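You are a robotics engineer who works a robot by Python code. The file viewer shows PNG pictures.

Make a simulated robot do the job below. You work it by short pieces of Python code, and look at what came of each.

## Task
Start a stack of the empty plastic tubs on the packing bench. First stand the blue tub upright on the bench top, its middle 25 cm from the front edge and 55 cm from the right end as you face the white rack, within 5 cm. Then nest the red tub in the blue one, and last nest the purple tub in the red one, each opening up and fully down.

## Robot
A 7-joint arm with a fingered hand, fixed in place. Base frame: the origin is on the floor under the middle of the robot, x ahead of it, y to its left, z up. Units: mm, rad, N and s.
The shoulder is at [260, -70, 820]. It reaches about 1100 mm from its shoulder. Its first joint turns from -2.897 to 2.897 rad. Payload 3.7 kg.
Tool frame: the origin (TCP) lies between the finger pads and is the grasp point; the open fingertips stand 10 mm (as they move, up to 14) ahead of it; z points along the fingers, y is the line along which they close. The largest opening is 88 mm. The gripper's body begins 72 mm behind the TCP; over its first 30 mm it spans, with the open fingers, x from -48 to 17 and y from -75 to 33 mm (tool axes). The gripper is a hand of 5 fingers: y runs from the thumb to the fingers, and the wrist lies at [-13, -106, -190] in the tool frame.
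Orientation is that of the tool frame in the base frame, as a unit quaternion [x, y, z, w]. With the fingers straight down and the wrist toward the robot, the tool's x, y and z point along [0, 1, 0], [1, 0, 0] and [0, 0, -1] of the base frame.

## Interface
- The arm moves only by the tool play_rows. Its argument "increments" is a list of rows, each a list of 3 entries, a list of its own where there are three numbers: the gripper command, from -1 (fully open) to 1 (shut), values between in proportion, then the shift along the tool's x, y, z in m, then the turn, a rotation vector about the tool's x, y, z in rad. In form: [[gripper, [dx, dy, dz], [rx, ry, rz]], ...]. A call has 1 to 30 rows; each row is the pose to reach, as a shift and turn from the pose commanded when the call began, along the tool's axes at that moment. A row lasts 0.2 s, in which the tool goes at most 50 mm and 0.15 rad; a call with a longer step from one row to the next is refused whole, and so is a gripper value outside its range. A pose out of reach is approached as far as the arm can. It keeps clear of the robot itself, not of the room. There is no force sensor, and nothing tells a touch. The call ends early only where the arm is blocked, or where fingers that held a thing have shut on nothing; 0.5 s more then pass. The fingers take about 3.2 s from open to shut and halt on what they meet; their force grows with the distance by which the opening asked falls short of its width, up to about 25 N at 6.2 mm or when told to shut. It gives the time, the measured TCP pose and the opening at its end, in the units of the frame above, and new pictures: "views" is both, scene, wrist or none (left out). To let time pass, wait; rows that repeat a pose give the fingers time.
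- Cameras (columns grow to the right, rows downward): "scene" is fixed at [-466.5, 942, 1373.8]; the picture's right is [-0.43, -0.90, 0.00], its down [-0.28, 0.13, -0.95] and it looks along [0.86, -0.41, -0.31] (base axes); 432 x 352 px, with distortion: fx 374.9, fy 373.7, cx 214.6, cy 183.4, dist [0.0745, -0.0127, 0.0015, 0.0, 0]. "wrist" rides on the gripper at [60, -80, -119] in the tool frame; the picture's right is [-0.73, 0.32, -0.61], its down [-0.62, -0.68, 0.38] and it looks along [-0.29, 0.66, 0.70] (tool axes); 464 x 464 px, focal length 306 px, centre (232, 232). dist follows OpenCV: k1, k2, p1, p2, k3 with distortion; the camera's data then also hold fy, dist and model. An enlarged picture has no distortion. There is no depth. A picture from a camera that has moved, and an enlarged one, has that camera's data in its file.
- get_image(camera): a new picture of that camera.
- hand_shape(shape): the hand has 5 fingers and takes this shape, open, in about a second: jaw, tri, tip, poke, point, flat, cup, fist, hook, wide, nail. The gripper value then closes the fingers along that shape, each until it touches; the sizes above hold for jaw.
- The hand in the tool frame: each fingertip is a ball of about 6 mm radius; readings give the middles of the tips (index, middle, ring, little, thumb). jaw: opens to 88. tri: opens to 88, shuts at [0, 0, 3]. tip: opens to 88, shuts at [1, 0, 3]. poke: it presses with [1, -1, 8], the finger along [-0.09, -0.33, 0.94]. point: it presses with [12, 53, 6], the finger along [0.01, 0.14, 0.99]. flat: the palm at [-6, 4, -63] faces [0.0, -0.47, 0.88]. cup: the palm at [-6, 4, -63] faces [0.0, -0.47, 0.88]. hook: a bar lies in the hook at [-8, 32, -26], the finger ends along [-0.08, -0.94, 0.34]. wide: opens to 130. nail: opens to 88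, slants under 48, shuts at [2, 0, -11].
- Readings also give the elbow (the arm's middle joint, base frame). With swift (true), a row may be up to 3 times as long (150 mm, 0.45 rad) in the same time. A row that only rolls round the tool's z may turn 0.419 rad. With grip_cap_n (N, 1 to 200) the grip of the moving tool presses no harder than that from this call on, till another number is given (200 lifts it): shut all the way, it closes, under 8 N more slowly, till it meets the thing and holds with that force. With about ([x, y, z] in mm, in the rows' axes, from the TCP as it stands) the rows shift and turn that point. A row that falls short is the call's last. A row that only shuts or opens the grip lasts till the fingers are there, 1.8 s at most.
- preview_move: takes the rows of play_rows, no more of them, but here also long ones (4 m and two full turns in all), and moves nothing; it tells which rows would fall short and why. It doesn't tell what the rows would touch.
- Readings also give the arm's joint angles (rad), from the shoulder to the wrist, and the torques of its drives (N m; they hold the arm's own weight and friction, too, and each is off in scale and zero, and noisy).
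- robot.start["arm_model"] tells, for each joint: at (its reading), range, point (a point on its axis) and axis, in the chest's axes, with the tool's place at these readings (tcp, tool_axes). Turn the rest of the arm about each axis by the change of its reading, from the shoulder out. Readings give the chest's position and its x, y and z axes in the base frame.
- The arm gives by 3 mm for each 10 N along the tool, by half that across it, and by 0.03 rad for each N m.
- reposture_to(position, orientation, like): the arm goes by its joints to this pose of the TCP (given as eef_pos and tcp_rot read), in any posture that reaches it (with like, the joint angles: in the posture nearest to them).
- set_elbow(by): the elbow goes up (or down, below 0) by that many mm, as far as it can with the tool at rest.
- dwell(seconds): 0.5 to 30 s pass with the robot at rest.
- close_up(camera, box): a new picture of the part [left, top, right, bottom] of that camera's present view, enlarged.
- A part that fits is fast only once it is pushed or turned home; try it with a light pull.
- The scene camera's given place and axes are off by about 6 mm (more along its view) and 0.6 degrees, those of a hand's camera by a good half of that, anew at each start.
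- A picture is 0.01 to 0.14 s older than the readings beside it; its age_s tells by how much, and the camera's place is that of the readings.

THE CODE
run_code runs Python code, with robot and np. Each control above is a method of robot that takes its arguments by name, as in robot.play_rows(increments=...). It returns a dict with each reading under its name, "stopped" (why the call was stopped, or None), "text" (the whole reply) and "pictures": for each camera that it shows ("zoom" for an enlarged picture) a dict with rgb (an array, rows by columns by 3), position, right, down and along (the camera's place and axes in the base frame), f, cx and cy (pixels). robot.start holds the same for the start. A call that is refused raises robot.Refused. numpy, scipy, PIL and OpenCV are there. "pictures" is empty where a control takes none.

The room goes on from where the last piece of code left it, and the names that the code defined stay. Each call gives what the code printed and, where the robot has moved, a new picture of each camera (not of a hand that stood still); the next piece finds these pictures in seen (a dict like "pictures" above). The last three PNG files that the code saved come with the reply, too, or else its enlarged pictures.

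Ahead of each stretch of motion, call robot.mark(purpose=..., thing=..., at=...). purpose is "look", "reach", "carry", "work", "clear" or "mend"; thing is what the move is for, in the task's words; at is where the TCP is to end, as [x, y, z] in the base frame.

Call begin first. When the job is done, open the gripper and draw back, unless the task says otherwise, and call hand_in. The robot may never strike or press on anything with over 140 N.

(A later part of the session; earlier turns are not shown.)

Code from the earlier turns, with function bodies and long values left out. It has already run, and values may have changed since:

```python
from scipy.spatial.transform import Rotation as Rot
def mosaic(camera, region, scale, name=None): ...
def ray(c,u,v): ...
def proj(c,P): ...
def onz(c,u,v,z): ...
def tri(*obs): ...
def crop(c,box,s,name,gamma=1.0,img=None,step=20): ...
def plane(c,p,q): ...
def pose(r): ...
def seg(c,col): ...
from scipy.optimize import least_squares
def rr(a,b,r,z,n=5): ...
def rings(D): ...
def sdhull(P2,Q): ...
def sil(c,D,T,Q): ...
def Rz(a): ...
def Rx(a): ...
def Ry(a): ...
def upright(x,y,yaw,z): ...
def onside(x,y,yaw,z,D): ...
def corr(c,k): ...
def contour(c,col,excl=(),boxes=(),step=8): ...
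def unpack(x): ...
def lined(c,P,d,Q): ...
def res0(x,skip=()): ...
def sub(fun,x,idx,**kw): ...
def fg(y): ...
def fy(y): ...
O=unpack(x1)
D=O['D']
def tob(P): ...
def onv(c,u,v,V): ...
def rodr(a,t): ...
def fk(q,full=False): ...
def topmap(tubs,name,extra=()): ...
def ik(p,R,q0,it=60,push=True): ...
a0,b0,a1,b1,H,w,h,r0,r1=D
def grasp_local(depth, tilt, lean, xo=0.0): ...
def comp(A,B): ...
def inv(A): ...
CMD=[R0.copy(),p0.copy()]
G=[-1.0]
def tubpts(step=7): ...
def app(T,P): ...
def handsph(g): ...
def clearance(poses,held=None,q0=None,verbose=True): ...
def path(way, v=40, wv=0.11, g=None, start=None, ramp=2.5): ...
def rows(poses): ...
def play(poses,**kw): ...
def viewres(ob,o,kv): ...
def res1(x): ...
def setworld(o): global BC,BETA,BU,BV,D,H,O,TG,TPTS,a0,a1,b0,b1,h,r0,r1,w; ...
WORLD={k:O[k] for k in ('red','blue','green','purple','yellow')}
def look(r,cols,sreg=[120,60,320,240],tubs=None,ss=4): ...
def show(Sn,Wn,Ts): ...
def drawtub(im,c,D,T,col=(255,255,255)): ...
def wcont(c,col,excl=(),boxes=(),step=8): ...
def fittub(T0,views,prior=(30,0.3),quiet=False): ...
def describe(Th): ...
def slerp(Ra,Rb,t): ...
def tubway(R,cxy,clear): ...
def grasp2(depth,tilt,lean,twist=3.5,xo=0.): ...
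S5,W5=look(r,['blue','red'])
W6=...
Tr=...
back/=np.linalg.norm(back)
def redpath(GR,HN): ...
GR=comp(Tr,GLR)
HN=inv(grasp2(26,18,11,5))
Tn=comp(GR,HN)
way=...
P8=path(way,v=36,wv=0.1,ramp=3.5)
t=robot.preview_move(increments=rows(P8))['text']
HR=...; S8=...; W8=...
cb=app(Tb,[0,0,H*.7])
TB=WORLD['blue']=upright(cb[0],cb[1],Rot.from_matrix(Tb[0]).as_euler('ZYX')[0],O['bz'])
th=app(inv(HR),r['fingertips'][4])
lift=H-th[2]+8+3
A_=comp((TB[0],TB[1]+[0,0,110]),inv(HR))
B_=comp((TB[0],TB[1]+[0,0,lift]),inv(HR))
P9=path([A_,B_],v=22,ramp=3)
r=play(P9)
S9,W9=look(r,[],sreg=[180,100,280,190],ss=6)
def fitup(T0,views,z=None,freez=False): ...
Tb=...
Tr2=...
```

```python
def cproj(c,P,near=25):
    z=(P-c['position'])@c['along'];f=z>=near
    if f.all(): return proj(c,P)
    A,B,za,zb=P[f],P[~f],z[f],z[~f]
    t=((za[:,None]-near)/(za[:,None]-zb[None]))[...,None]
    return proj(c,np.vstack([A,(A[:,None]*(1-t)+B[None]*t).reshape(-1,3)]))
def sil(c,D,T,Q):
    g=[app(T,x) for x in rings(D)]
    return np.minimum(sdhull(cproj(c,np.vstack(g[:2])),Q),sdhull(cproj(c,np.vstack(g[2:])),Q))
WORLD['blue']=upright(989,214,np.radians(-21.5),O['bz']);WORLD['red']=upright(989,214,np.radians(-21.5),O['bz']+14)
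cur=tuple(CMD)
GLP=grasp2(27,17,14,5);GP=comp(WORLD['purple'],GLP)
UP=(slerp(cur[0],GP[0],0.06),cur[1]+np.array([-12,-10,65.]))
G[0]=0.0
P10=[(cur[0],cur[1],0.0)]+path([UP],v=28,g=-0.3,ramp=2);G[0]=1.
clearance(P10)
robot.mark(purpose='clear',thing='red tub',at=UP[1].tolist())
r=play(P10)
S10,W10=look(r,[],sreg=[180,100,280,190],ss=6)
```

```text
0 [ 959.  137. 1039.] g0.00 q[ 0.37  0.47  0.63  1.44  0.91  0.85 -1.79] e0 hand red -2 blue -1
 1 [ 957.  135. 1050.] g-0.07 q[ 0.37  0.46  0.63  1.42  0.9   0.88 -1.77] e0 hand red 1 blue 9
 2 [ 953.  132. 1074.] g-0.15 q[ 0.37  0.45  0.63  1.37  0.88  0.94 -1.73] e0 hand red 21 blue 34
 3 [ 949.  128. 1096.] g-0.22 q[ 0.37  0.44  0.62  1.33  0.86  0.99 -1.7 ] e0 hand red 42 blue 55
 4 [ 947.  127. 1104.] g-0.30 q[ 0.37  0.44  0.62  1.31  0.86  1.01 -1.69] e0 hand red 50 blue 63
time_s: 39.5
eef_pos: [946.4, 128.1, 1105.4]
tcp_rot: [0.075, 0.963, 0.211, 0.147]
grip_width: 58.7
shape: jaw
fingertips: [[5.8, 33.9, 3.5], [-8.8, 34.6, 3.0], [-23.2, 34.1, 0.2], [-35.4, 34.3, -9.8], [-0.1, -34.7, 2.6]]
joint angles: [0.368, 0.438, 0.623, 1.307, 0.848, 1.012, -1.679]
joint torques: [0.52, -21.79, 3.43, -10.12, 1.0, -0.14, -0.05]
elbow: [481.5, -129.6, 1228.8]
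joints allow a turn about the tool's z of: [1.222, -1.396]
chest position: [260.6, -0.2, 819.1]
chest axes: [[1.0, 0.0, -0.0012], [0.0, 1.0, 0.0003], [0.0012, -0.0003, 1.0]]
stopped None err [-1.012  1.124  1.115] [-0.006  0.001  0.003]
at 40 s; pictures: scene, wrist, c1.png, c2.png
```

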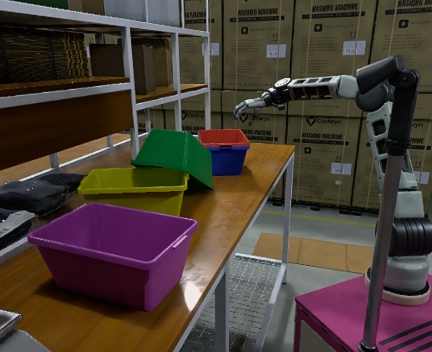

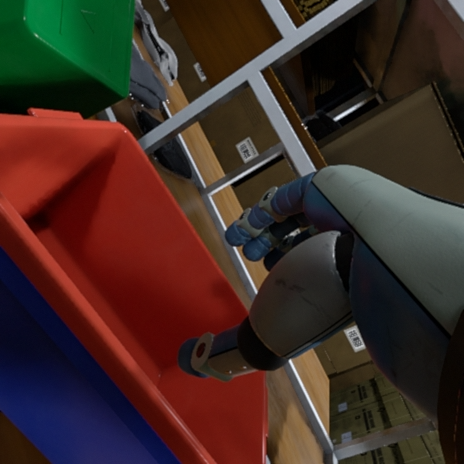

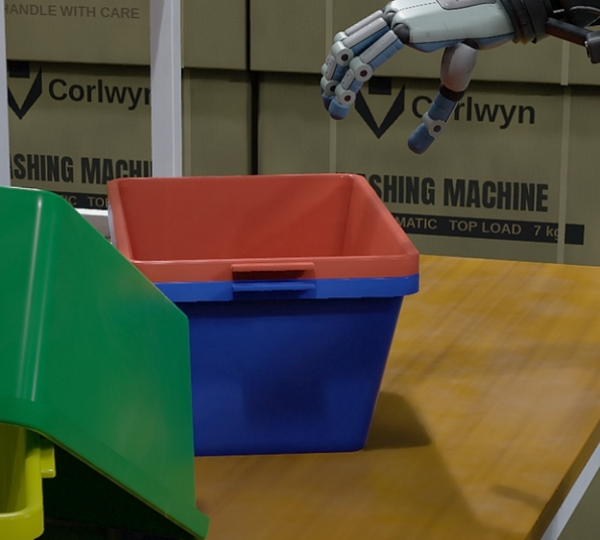

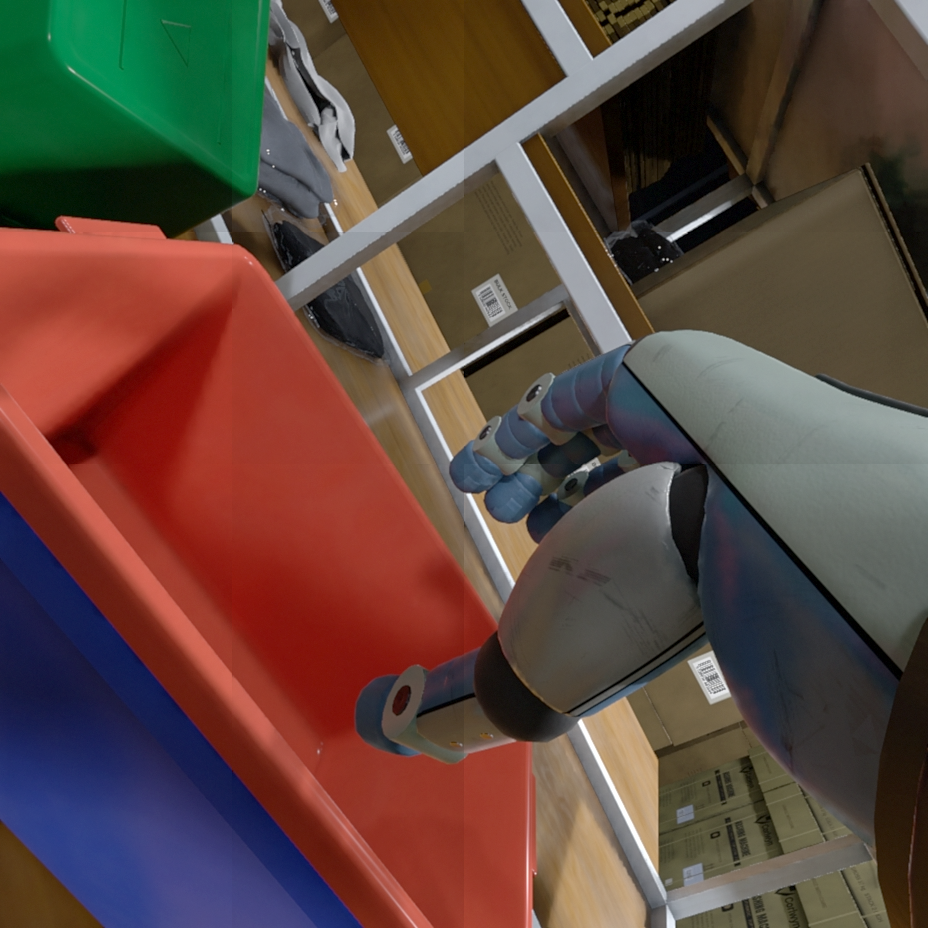

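```python
def fitstack(T0,views,n):
    yaw0=Rot.from_matrix(T0[0]).as_euler('ZYX')[0]
    mk=lambda y,k:upright(T0[1][0]+y[0],T0[1][1]+y[1],yaw0+y[2]/100,O['bz']+14*k+y[3+k])
    f=lambda y:np.concatenate([(sil(c,D,mk(y,k),Q)+0.5)/1.5 for k,c,Q in views]+[y/20])
    s=least_squares(f,np.zeros(3+n),loss='soft_l1');s=least_squares(f,s.x,loss='cauchy')
    print('fit',s.x,'inl',(np.abs(s.fun)<2).mean().round(2),len(s.fun));return [mk(s.x,k) for k in range(n)]
Ts=fitstack(WORLD['blue'],[(0,S10,contour(S10,'blue',['red','green'],[],4)),(1,S10,contour(S10,'red',['blue','green'],[],4)),
  (0,W10,wcont(W10,'blue',['red'])),(1,W10,wcont(W10,'red',['blue'],[(50,210,170,240),(345,640,540,880)]))],2)
show(S10,W10,Ts)
for T in Ts: print(T[1],Rot.from_matrix(T[0]).as_euler('ZYX',degrees=True),tob(T[1]))
WORLD['blue'],WORLD['red']=Ts
PRE=(GP[0],GP[1]+np.array([6,-7,55.]))
P11=path([(slerp(UP[0],GP[0],0.35),np.array([745,330,1185.])),(slerp(UP[0],GP[0],0.8),np.array([450,620,1165.])),PRE],v=45,wv=0.125)
clearance(P11+[(*GP,-0.2)]);print(robot.preview_move(increments=rows(P11+[(*GP,-0.2)]))['text'])
```

```text
fit [-0.117 -4.581 -1.387  3.2    1.111] inl 0.66 398
[988.883 209.419 891.32 ] [-22.295   0.      0.   ] [553.   252.99   3.2 ]
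[988.883 209.419 903.231] [-22.295   0.      0.   ] [553.    252.99   15.111]
 0 [ 938.  136. 1109.] g-0.30 q[ 0.37  0.43  0.63  1.32  0.86  1.01 -1.68] e0 hand red 50 blue 62
 1 [ 917.  158. 1118.] g-0.30 q[ 0.36  0.4   0.65  1.35  0.87  1.02 -1.68] e0 hand red 57 blue 68
 2 [ 888.  188. 1131.] g-0.30 q[ 0.34  0.36  0.68  1.37  0.88  1.03 -1.68] e0 hand red 70
 3 [ 859.  217. 1144.] g-0.30 q[ 0.33  0.32  0.7   1.39  0.89  1.04 -1.67] e0 hand 
 4 [ 829.  247. 1156.] g-0.30 q[ 0.3   0.29  0.72  1.41  0.9   1.05 -1.66] e0 hand 
 5 [ 800.  277. 1167.] g-0.30 q[ 0.28  0.26  0.75  1.42  0.91  1.05 -1.64] e0 hand 
 6 [ 769.  306. 1178.] g-0.30 q[ 0.24  0.24  0.77  1.42  0.91  1.05 -1.62] e0 hand 
 7 [ 739.  336. 1187.] g-0.30 q[ 0.21  0.22  0.8   1.43  0.91  1.05 -1.6 ] e0 hand 
 8 [ 708.  366. 1195.] g-0.30 q[ 0.16  0.21  0.82  1.43  0.9   1.04 -1.58] e0 hand 
 9 [ 676.  395. 1201.] g-0.30 q[ 0.12  0.2   0.85  1.42  0.89  1.02 -1.55] e0 hand 
10 [ 645.  425. 1205.] g-0.30 q[ 0.06  0.2   0.87  1.41  0.87  1.   -1.52] e0 hand 
11 [ 613.  455. 1207.] g-0.30 q[-0.    0.21  0.89  1.4   0.84  0.97 -1.49] e0 hand 
12 [ 581.  485. 1207.] g-0.30 q[-0.08  0.23  0.91  1.39  0.8   0.93 -1.46] e0 hand 
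13 [ 550.  515. 1204.] g-0.30 q[-0.16  0.25  0.93  1.37  0.76  0.89 -1.42] e0 hand 
14 [ 520.  545. 1198.] g-0.30 q[-0.25  0.29  0.93  1.36  0.71  0.85 -1.39] e0 hand 
15 [ 490.  576. 1188.] g-0.30 q[-0.34  0.33  0.93  1.34  0.65  0.82 -1.37] e0 hand 
16 [ 462.  606. 1173.] g-0.30 q[-0.44  0.38  0.93  1.32  0.6   0.78 -1.35] e0 hand 
17 [ 437.  636. 1154.] g-0.30 q[-0.52  0.43  0.92  1.29  0.56  0.75 -1.34] e0 hand 
18 [ 413.  664. 1131.] g-0.30 q[-0.61  0.49  0.91  1.27  0.52  0.72 -1.35] e0 hand 
19 [ 391.  692. 1106.] g-0.30 q[-0.68  0.55  0.9   1.24  0.49  0.7  -1.36] e0 hand 
20 [ 371.  720. 1079.] g-0.30 q[-0.75  0.62  0.89  1.21  0.46  0.68 -1.38] e0 hand purple 61
21 [ 358.  737. 1061.] g-0.30 q[-0.8   0.67  0.88  1.18  0.44  0.68 -1.4 ] e0 hand purple 34
22 [ 353.  743. 1054.] g-0.30 q[-0.81  0.68  0.87  1.17  0.43  0.67 -1.4 ] e0 hand purple 24
23 [347. 750. 999.] g-0.20 q[-0.8   0.73  0.91  1.25  0.45  0.58 -1.48] e0 hand green 64 purple 18 yellow 40
every row is in reach
fingertips at the last pose, as now bent (base frame): [[319.0, 767.0, 1008.0], [329.0, 776.0, 1013.0], [339.0, 784.0, 1019.0], [349.0, 787.0, 1031.0], [371.0, 731.0, 980.0]]
at 40 s; pictures: scene, wrist, c1.png, c2.png
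```

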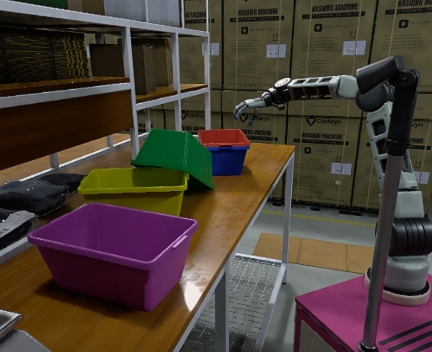

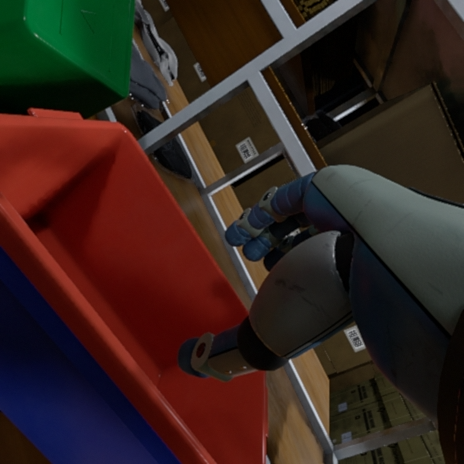

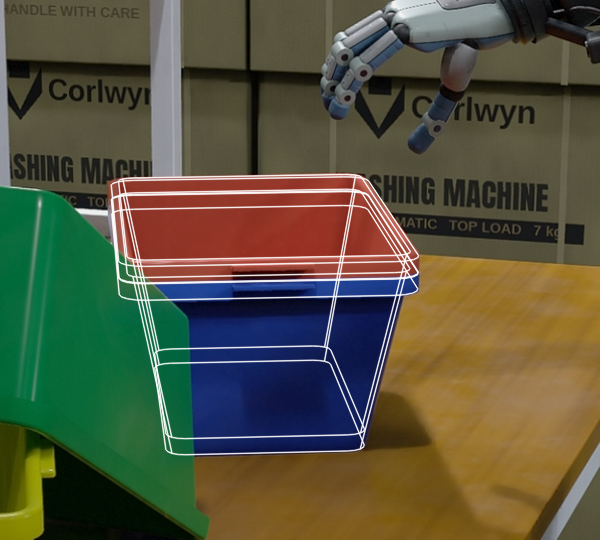

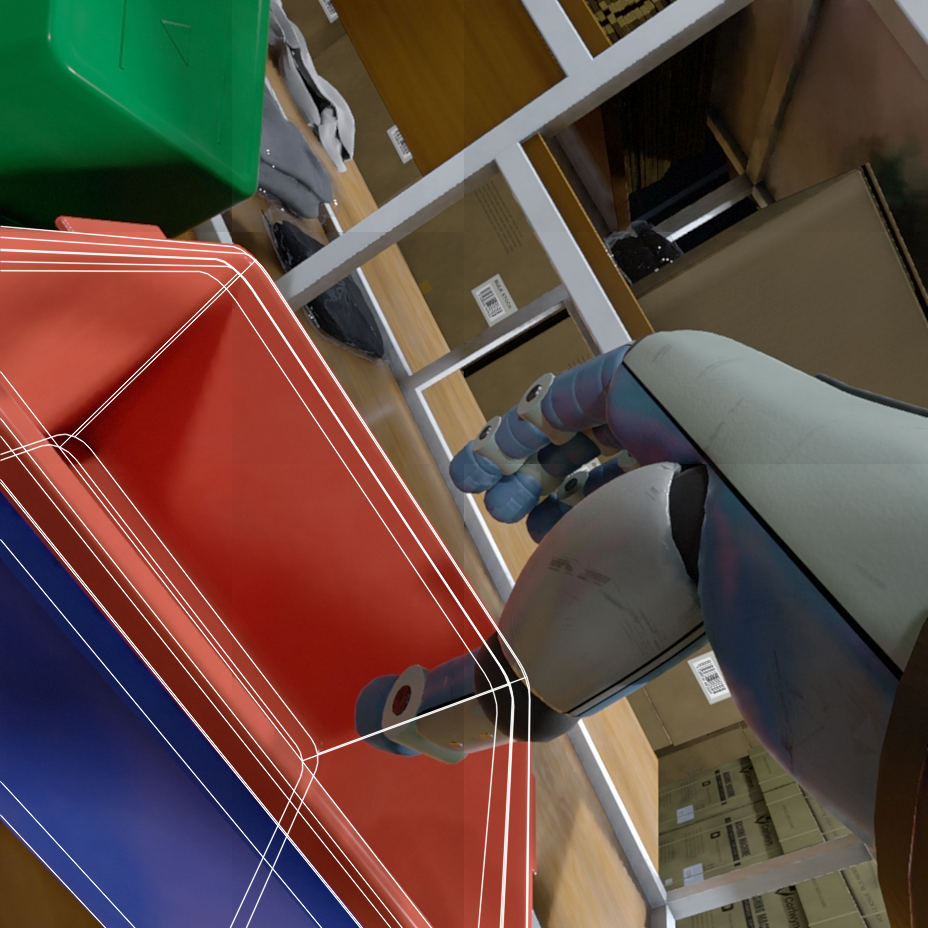

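```python
robot.mark(purpose='reach',thing='purple tub',at=GP[1].tolist())
r=play(P11)
S11,W11=look(r,[],sreg=[10,60,300,330],ss=3)
Tp=fitup(WORLD['purple'],[(S11,contour(S11,'purple',boxes=[(150,660,410,770),(120,450,190,490)],step=12)),(W11,wcont(W11,'purple',boxes=[(440,330,700,760),(340,660,520,790)]))],freez=True)
show(S11,W11,[Tp,WORLD['yellow'],WORLD['green']])
```

```text
time_s: 45.2
eef_pos: [353.2, 743.5, 1053.6]
tcp_rot: [-0.383, 0.884, 0.263, 0.041]
grip_width: 58.4
shape: jaw
fingertips: [[5.8, 33.9, 3.5], [-8.8, 34.6, 3.0], [-23.2, 34.1, 0.2], [-35.4, 34.3, -9.8], [-0.1, -34.7, 2.6]]
joint angles: [-0.813, 0.681, 0.878, 1.168, 0.421, 0.674, -1.391]
joint torques: [0.26, -26.7, 6.16, -8.97, 0.66, -0.42, -0.05]
elbow: [451.9, 180.5, 1163.1]
joints allow a turn about the tool's z of: [1.396, -0.873]
chest position: [261.0, 0.1, 819.1]
chest axes: [[1.0, 0.0001, -0.001], [-0.0001, 1.0, -0.0009], [0.001, 0.0009, 1.0]]
stopped None err [-0.236  0.014 -0.851] [-0.004 -0.    -0.002]
fit [  4.191 -31.765  20.366  -1.699] inl 0.2 218
at 45 s; pictures: scene, wrist, c1.png, c2.png
```

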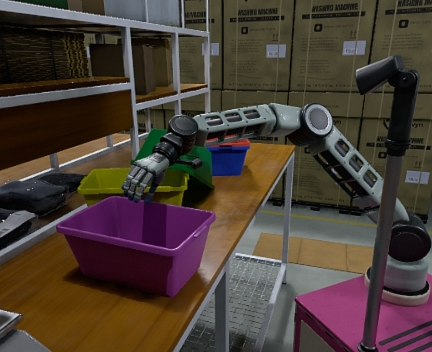

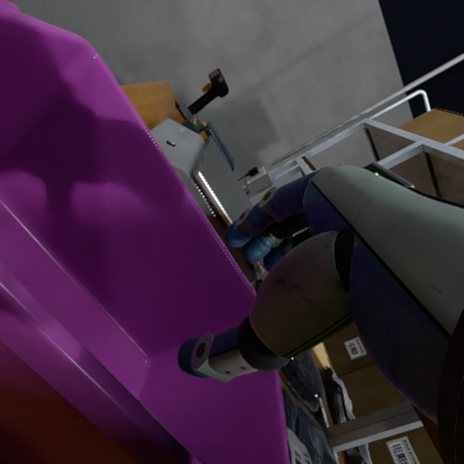

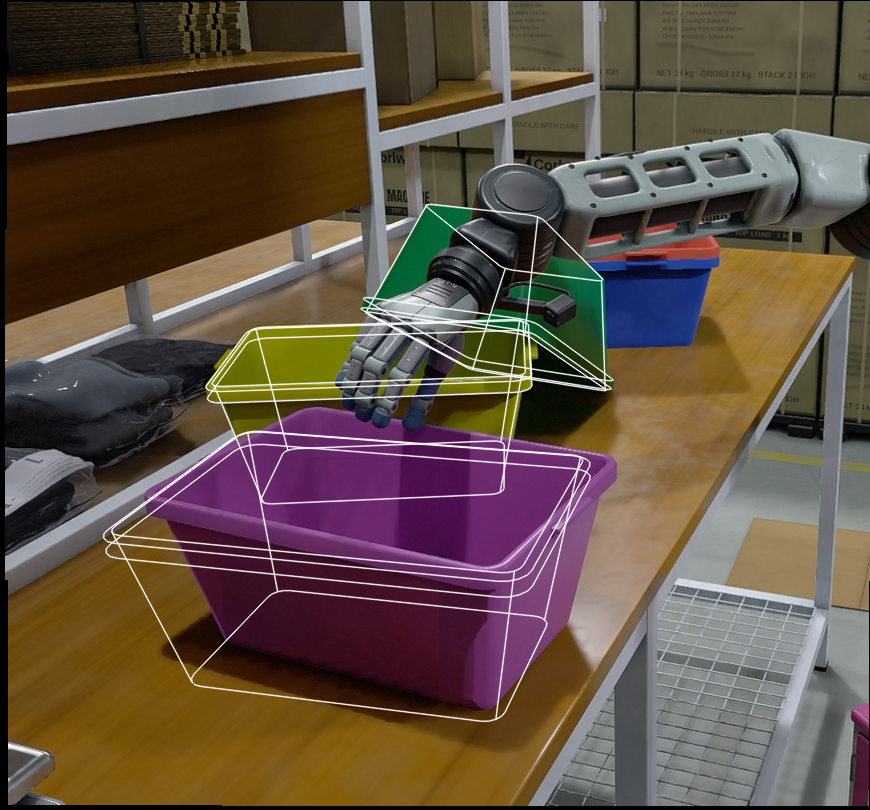

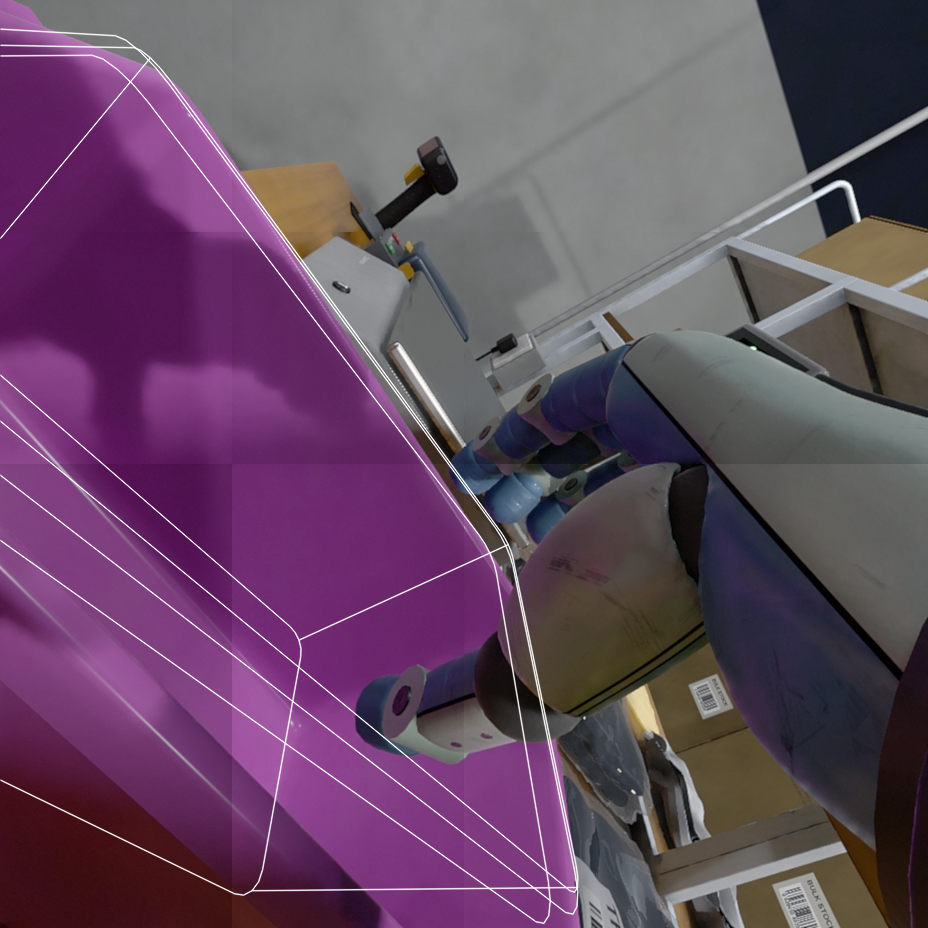

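```python
S12,W12=look(r,[],sreg=[10,60,300,330],ss=3)
print('change since last picture',np.abs(S12['rgb'].astype(int)-S11['rgb']).mean())
Qs=contour(S12,'purple',boxes=[(225,635,465,715),(345,400,440,440)],step=8)
g_=onz(S12,385,475,O['bz']+H)
Tp=fitup(upright(g_[0],g_[1],0.6,O['bz']),[(S12,Qs)])
print(Tp[1],Rot.from_matrix(Tp[0]).as_euler('ZYX',degrees=True))
Qw=np.array([(70,35),(120,55),(160,72),(200,118),(250,190),(300,262),(400,415),(490,555),(562,760),(566,850),(573,922)],float)
Tp=fitup(Tp,[(S12,Qs),(W12,Qw)],freez=True)
print(Tp[1],Rot.from_matrix(Tp[0]).as_euler('ZYX',degrees=True),Tp[1]-WORLD['purple'][1])
show(S12,W12,[Tp,WORLD['yellow'],WORLD['green']])
topmap([(k,WORLD[k]) for k in ('red','blue','green','yellow')]+[('purple',Tp)],'c3.png',[np.vstack([fk(np.array(r['joint angles']),True)[2],CMD[1]])])
```

```text
change since last picture 0.6250219951752519
fit [ 0.498 -2.086 11.666  0.173] inl 1.0 106
[313.367 762.84  888.293] [41.061  0.     0.   ]
fit [-1.149  0.258 -0.013  0.659] inl 0.97 117
[312.218 763.097 888.951] [41.054  0.     0.   ] [ 22.891 -55.461   0.831]
at 45 s; pictures: c1.png, c2.png, c3.png
```

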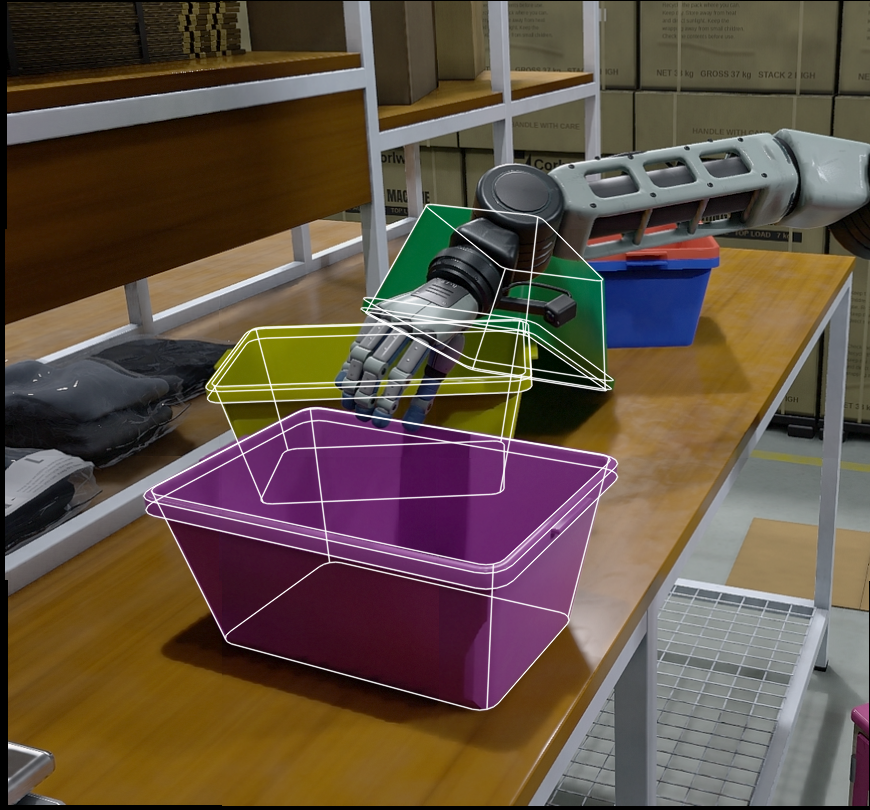

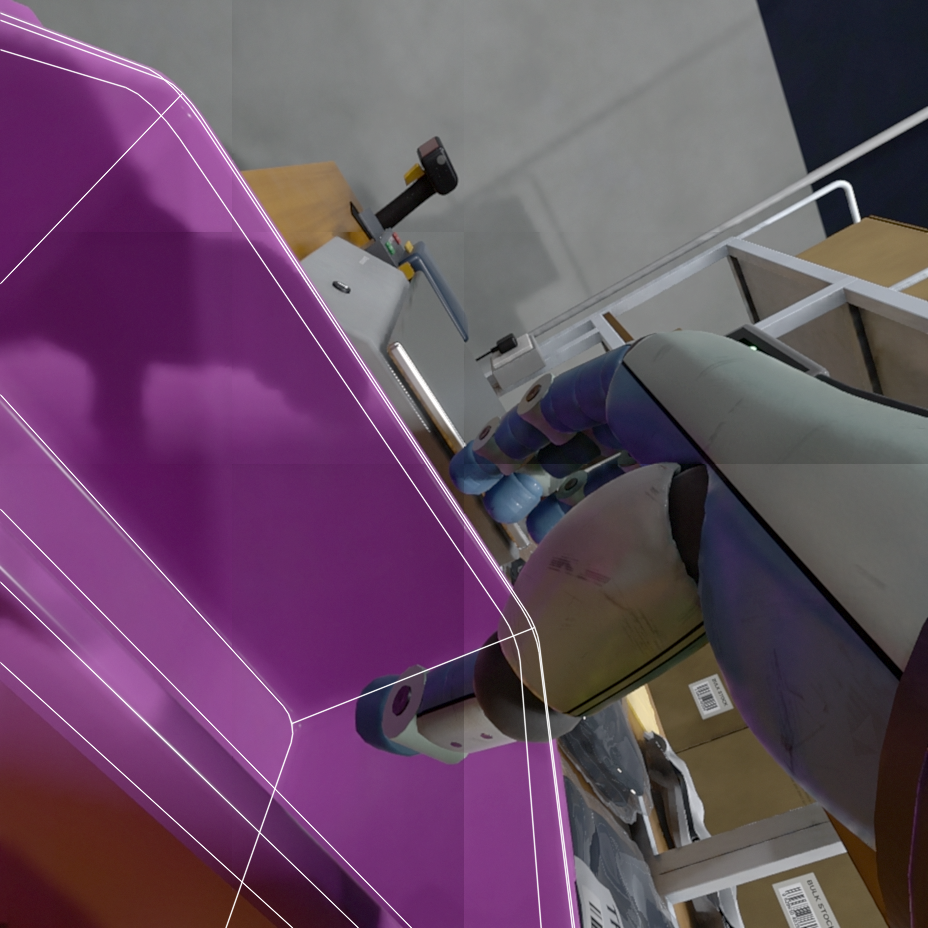

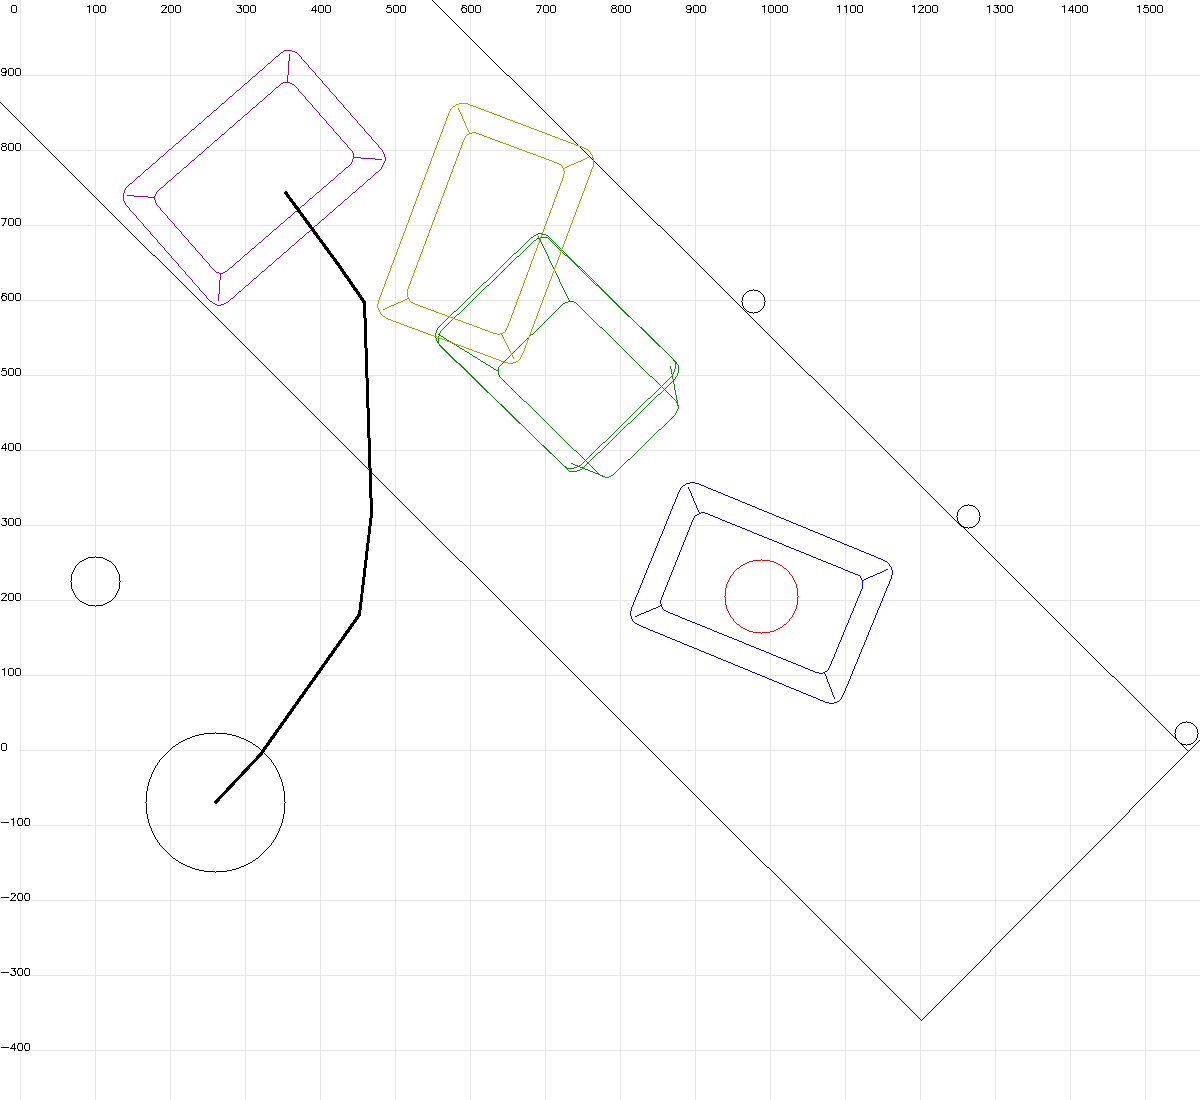

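```python
WORLD['purple']=Tp
for tilt,lean in ((17,14),(15,16),(14,20)):
    GP=comp(Tp,grasp2(27,tilt,lean,5));print(tilt,lean);clearance([(*GP,-0.2)])
GLP=grasp2(27,15,16,5);GP=comp(Tp,GLP);cur=tuple(CMD)
d=GP[1]-cur[1]
P12=path([(slerp(cur[0],GP[0],0.4),cur[1]+[d[0]*.45,d[1]*.45,13]),(slerp(cur[0],GP[0],0.8),GP[1]+[1,-1,42]),GP],v=20,g=-0.2)
q=clearance(P12)
HN=inv(grasp2(27,17,16,5));TB=WORLD['blue'];Tn=comp(GP,HN)
def purpath(GP,HN):
    Tn=comp(GP,HN)
    way=[(GP[0],GP[1]+[-3,-3,70]),comp(tubway(slerp(Tn[0],TB[0],0.1),(345,700),215),inv(HN)),comp(tubway(slerp(Tn[0],TB[0],0.5),(600,440),300),inv(HN)),
      comp(tubway(slerp(Tn[0],TB[0],0.85),(870,250),270),inv(HN)),comp(tubway(TB[0],TB[1][:2],185),inv(HN))]
    return path(way,start=GP,v=40,wv=0.1,ramp=3.5)
G[0]=1;P13=purpath(GP,HN);G[0]=-0.3
clearance(P13,('purple',HN),q0=q)
```

```text
17 14
 0 [ 370.  695. 1000.] g-0.20 q[-0.62  0.67  1.01  1.43  0.52  0.55 -1.57] e0 hand green 44 purple 18 yellow 38
15 16
 0 [ 370.  695. 1000.] g-0.20 q[-0.64  0.64  0.98  1.43  0.49  0.54 -1.55] e0 hand green 54 purple 17 yellow 44
14 20
 0 [ 370.  695. 1000.] g-0.20 q[-0.64  0.62  0.98  1.46  0.47  0.48 -1.58] e0 hand green 63 purple 17 yellow 48
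 0 [ 355.  739. 1058.] g-0.29 q[-0.8   0.67  0.88  1.18  0.43  0.68 -1.4 ] e0 hand purple 19
 1 [ 358.  729. 1066.] g-0.28 q[-0.78  0.65  0.89  1.2   0.43  0.68 -1.4 ] e0 hand purple 20
 2 [ 365.  712. 1065.] g-0.26 q[-0.73  0.62  0.92  1.26  0.45  0.67 -1.42] e0 hand purple 19
 3 [ 369.  699. 1052.] g-0.25 q[-0.68  0.61  0.94  1.33  0.47  0.64 -1.46] e0 hand purple 12
 4 [ 372.  692. 1035.] g-0.24 q[-0.65  0.61  0.97  1.38  0.49  0.6  -1.5 ] e0 hand purple 12
 5 [ 371.  692. 1016.] g-0.23 q[-0.64  0.62  0.98  1.42  0.49  0.57 -1.53] e0 hand green 63 purple 13 yellow 56
 6 [ 370.  694. 1005.] g-0.21 q[-0.64  0.63  0.98  1.43  0.49  0.54 -1.55] e0 hand green 56 purple 16 yellow 47
 7 [ 370.  695. 1000.] g-0.20 q[-0.64  0.64  0.98  1.43  0.49  0.54 -1.55] e0 hand green 54 purple 17 yellow 44
 0 [ 369.  695. 1009.] g1.00 q[-0.64  0.63  0.97  1.42  0.49  0.55 -1.54] e0 hand green 60 yellow 52 | tub yellow 57 bench 4
 1 [ 368.  695. 1029.] g1.00 q[-0.66  0.61  0.96  1.38  0.48  0.59 -1.5 ] e0 hand yellow 70 | tub yellow 61 bench 25
 2 [ 367.  693. 1061.] g1.00 q[-0.68  0.58  0.94  1.33  0.47  0.64 -1.45] e0 hand  | tub yellow 77 bench 56
 3 [ 368.  686. 1100.] g1.00 q[-0.69  0.54  0.92  1.27  0.46  0.7  -1.39] e0 hand  | tub yellow 84
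 4 [ 371.  675. 1137.] g1.00 q[-0.69  0.5   0.9   1.23  0.46  0.75 -1.33] e0 hand  | tub yellow 83
 5 [ 378.  658. 1172.] g1.00 q[-0.67  0.45  0.89  1.19  0.46  0.8  -1.28] e0 hand  | tub yellow 80
 6 [ 387.  638. 1204.] g1.00 q[-0.64  0.41  0.88  1.17  0.47  0.84 -1.24] e0 hand  | tub yellow 88
 7 [ 401.  614. 1232.] g1.00 q[-0.59  0.35  0.87  1.17  0.49  0.88 -1.21] e0 hand  | tub 
 8 [ 418.  587. 1255.] g1.00 q[-0.52  0.3   0.88  1.17  0.52  0.91 -1.2 ] e0 hand  | tub 
 9 [ 438.  557. 1271.] g1.00 q[-0.43  0.24  0.88  1.19  0.58  0.94 -1.21] e0 hand  | tub 
10 [ 461.  527. 1283.] g1.00 q[-0.33  0.19  0.87  1.22  0.65  0.98 -1.24] e0 hand  | tub 
11 [ 484.  497. 1291.] g1.00 q[-0.24  0.13  0.86  1.25  0.72  1.01 -1.28] e0 hand  | tub green 80
12 [ 509.  467. 1296.] g1.00 q[-0.15  0.09  0.83  1.28  0.8   1.06 -1.32] e0 hand  | tub green 53
13 [ 535.  437. 1299.] g1.00 q[-0.07  0.05  0.79  1.3   0.86  1.1  -1.36] e0 hand  | tub green 45
14 [ 561.  408. 1300.] g1.00 q[-0.01  0.02  0.75  1.32  0.91  1.14 -1.39] e0 hand  | tub green 45
15 [ 587.  379. 1301.] g1.00 q[ 0.04  0.    0.71  1.33  0.94  1.17 -1.42] e0 hand  | tub green 44
16 [ 615.  350. 1303.] g1.00 q[ 0.08 -0.    0.66  1.33  0.96  1.2  -1.44] e0 hand  | tub green 47
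17 [ 642.  322. 1304.] g1.00 q[ 0.12  0.01  0.63  1.33  0.97  1.23 -1.45] e0 hand  | tub green 56
18 [ 671.  295. 1305.] g1.00 q[ 0.15  0.02  0.6   1.31  0.97  1.24 -1.46] e0 hand  | tub green 73
19 [ 700.  268. 1306.] g1.00 q[ 0.18  0.04  0.57  1.29  0.97  1.25 -1.47] e0 hand  | tub 
20 [ 729.  243. 1305.] g1.00 q[ 0.2   0.07  0.54  1.26  0.95  1.26 -1.47] e0 hand  | tub 
21 [ 760.  218. 1301.] g1.00 q[ 0.22  0.11  0.52  1.23  0.94  1.25 -1.47] e0 hand  | tub 
22 [ 792.  196. 1295.] g1.00 q[ 0.23  0.15  0.51  1.2   0.92  1.24 -1.47] e0 hand  | tub 
23 [ 824.  176. 1283.] g1.00 q[ 0.24  0.19  0.49  1.18  0.9   1.21 -1.47] e0 hand  | tub 
24 [ 855.  160. 1266.] g1.00 q[ 0.24  0.23  0.47  1.17  0.88  1.17 -1.48] e0 hand  | tub 
25 [ 886.  148. 1245.] g1.00 q[ 0.24  0.27  0.46  1.18  0.87  1.12 -1.5 ] e0 hand  | tub 
26 [ 915.  138. 1220.] g1.00 q[ 0.24  0.31  0.45  1.18  0.86  1.06 -1.51] e0 hand  | tub red 71 blue 83
27 [ 936.  132. 1201.] g1.00 q[ 0.23  0.34  0.44  1.19  0.86  1.02 -1.53] e0 hand  | tub red 52 blue 64
28 [ 949.  128. 1189.] g1.00 q[ 0.23  0.36  0.44  1.19  0.86  0.99 -1.54] e0 hand  | tub red 45 blue 56
29 [ 954.  127. 1184.] g1.00 q[ 0.23  0.36  0.44  1.19  0.86  0.98 -1.54] e0 hand  | tub red 44 blue 54
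at 45 s; pictures: none, as the robot has not moved
```

```python
t=robot.preview_move(increments=rows(P12))['text'];print(t)
if t.startswith('every row'):
    robot.mark(purpose='reach',thing='purple tub',at=GP[1].tolist())
    r=play(P12+[(*GP,1.0)]*2)
    S13,W13=look(r,[],sreg=[10,60,300,330],ss=3)
    Tp2=fittub(Tp,[(S13,contour(S13,'purple',boxes=[(225,635,465,715),(365,395,470,460)],step=8)),(W13,wcont(W13,'purple',boxes=[(0,480,700,928)]))],prior=(10,.1))
    show(S13,W13,[Tp2,WORLD['yellow'],WORLD['green']]);HP=comp(inv(tuple(CMD)),Tp2);describe(HP)
```

```text
every row is in reach
fingertips at the last pose, as now bent (base frame): [[341.0, 712.0, 1007.0], [351.0, 721.0, 1013.0], [361.0, 729.0, 1019.0], [371.0, 731.0, 1032.0], [394.0, 675.0, 982.0]]
time_s: 50.4
eef_pos: [368.8, 693.0, 998.6]
tcp_rot: [-0.386, 0.885, 0.251, 0.065]
grip_width: 0.1
shape: jaw
fingertips: [[4.7, 0.9, 2.9], [-8.7, 2.2, -0.1], [-24.4, 0.4, -0.8], [-37.8, 32.6, -9.7], [1.3, -7.9, 1.7]]
joint angles: [-0.644, 0.628, 0.967, 1.438, 0.508, 0.545, -1.566]
joint torques: [0.24, -24.71, 7.11, -9.9, 0.87, -0.57, 0.01]
elbow: [475.1, 131.9, 1184.0]
joints allow a turn about the tool's z of: [1.047, -2.269]
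chest position: [261.0, 0.1, 819.1]
chest axes: [[1.0, 0.0, -0.001], [0.0, 1.0, -0.0008], [0.001, 0.0008, 1.0]]
stopped None err [-1.21  -1.937 -1.615] [-0.004 -0.006  0.007]
fit [-2.192 -3.176  0.384  0.721  0.456  3.167] inl 0.93 180 sd [0.542 0.172 0.23  0.185 0.21  0.381]
pinch (x,n,depth) [-1.154 -0.183 27.194] lean,tilt,twist [16.68  14.031  3.36 ]
at 50 s; pictures: scene, wrist, c1.png, c2.png
```

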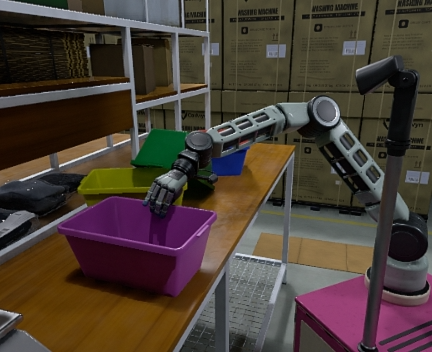

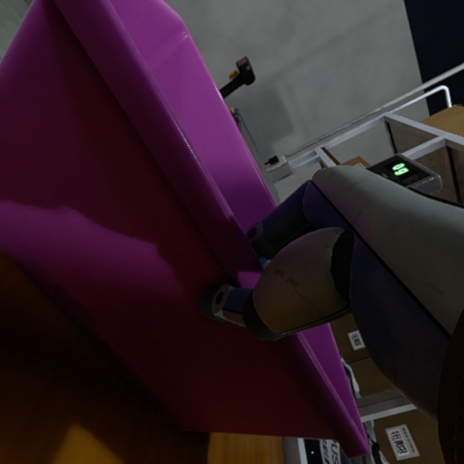

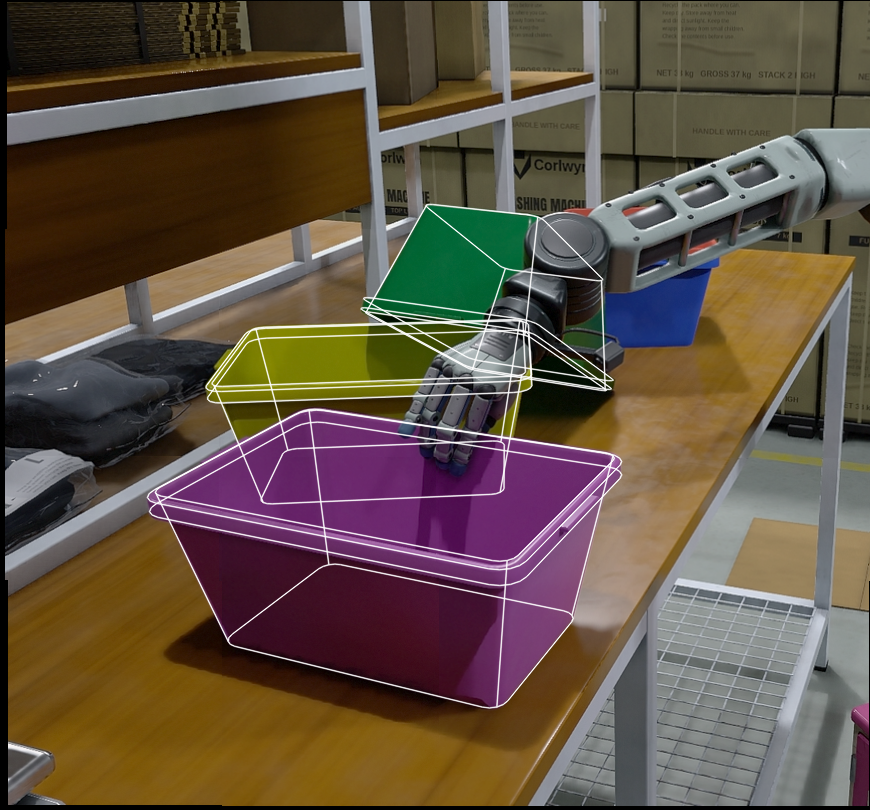

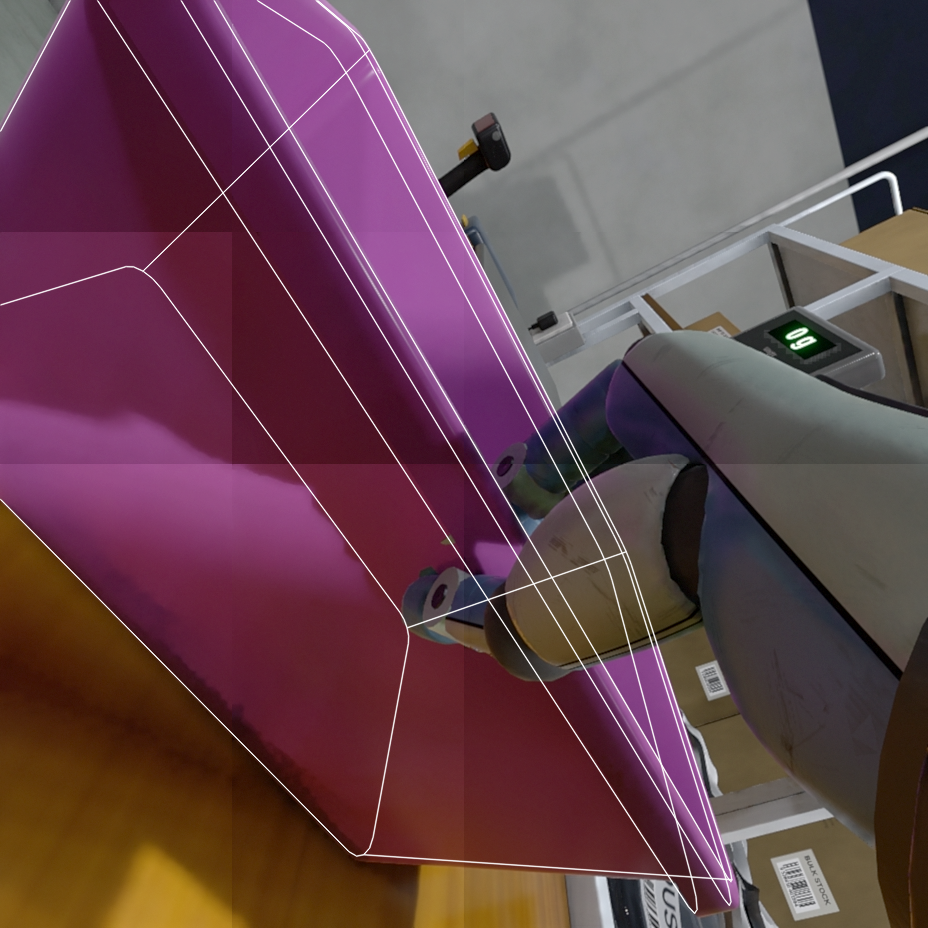

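```python
HN=inv(grasp2(27,16,16.5,4.5));Tn=comp(GP,HN)
way=[(GP[0],GP[1]+[-3,-3,70]),comp(tubway(slerp(Tn[0],TB[0],0.1),(342,695),215),inv(HN)),comp(tubway(slerp(Tn[0],TB[0],0.5),(585,420),305),inv(HN)),
      comp(tubway(slerp(Tn[0],TB[0],0.85),(865,245),262),inv(HN)),comp(tubway(TB[0],TB[1][:2],185),inv(HN))]
P13=path(way,v=41,wv=0.1,ramp=3.5);print(len(P13))
clearance(P13[::2],('purple',HN));t=robot.preview_move(increments=rows(P13))['text'];print(t)
if t.startswith('every row'):
    robot.mark(purpose='carry',thing='purple tub',at=(comp(TB,inv(HN))[1]+[0,0,52]).tolist())
    r=play(P13)
    S14,W14=look(r,[],sreg=[175,75,285,190],ss=6)
```

```text
30
 0 [ 369.  695. 1009.] g1.00 q[-0.65  0.62  0.96  1.42  0.51  0.56 -1.55] e0 hand green 60 yellow 52 | tub yellow 59 bench 6
 1 [ 367.  693. 1061.] g1.00 q[-0.69  0.57  0.92  1.33  0.49  0.65 -1.46] e0 hand  | tub yellow 78 bench 58
 2 [ 371.  673. 1137.] g1.00 q[-0.69  0.49  0.88  1.23  0.48  0.76 -1.35] e0 hand  | tub yellow 85
 3 [ 386.  634. 1204.] g1.00 q[-0.64  0.39  0.87  1.19  0.49  0.84 -1.25] e0 hand  | tub yellow 88
 4 [ 414.  580. 1254.] g1.00 q[-0.51  0.27  0.87  1.2   0.56  0.91 -1.22] e0 hand  | tub 
 5 [ 451.  517. 1284.] g1.00 q[-0.31  0.15  0.87  1.25  0.69  0.99 -1.26] e0 hand  | tub 
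 6 [ 496.  454. 1299.] g1.00 q[-0.11  0.03  0.83  1.31  0.85  1.09 -1.34] e0 hand  | tub green 62
 7 [ 544.  392. 1305.] g1.00 q[ 0.03 -0.04  0.73  1.36  0.97  1.18 -1.41] e0 hand  | tub green 51
 8 [ 597.  333. 1306.] g1.00 q[ 0.11 -0.06  0.64  1.37  1.01  1.25 -1.46] e0 hand  | tub green 53
 9 [ 655.  279. 1306.] g1.00 q[ 0.17 -0.03  0.56  1.35  1.01  1.28 -1.49] e0 hand  | tub green 83
10 [ 716.  230. 1301.] g1.00 q[ 0.22  0.03  0.52  1.31  0.99  1.28 -1.49] e0 hand  | tub 
11 [ 782.  188. 1288.] g1.00 q[ 0.25  0.11  0.48  1.26  0.94  1.24 -1.49] e0 hand  | tub 
12 [ 848.  157. 1260.] g1.00 q[ 0.25  0.2   0.46  1.22  0.89  1.16 -1.5 ] e0 hand  | tub 
13 [ 912.  137. 1217.] g1.00 q[ 0.23  0.29  0.44  1.2   0.86  1.05 -1.51] e0 hand  | tub red 68 blue 80
14 [ 949.  128. 1189.] g1.00 q[ 0.22  0.35  0.43  1.19  0.84  0.98 -1.52] e0 hand  | tub red 44 blue 55
every row is in reach
fingertips at the last pose, as now bent (base frame): [[951.0, 131.0, 1180.0], [962.0, 127.0, 1187.0], [976.0, 119.0, 1192.0], [989.0, 140.0, 1217.0], [953.0, 121.0, 1179.0]]
time_s: 57.6
eef_pos: [954.5, 129.3, 1184.6]
tcp_rot: [0.142, 0.952, 0.191, 0.195]
grip_width: 0.1
shape: jaw
fingertips: [[5.9, 0.4, 3.6], [-8.2, 2.3, 2.0], [-21.9, 1.9, -0.4], [-36.3, 34.2, -9.7], [1.3, -7.9, 1.7]]
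joint angles: [0.173, 0.349, 0.358, 1.19, 0.869, 0.986, -1.534]
joint torques: [0.79, -21.96, 1.99, -11.59, 1.27, -0.51, 0.02]
elbow: [457.0, -89.4, 1242.3]
joints allow a turn about the tool's z of: [1.047, -1.047]
chest position: [260.5, 0.4, 820.6]
chest axes: [[1.0, 0.0, -0.0013], [0.0, 1.0, 0.0002], [0.0013, -0.0002, 1.0]]
stopped None err [0.652 2.159 0.205] [ 0.    -0.005  0.   ]
at 58 s; pictures: scene, wrist, c1.png, c2.png
```

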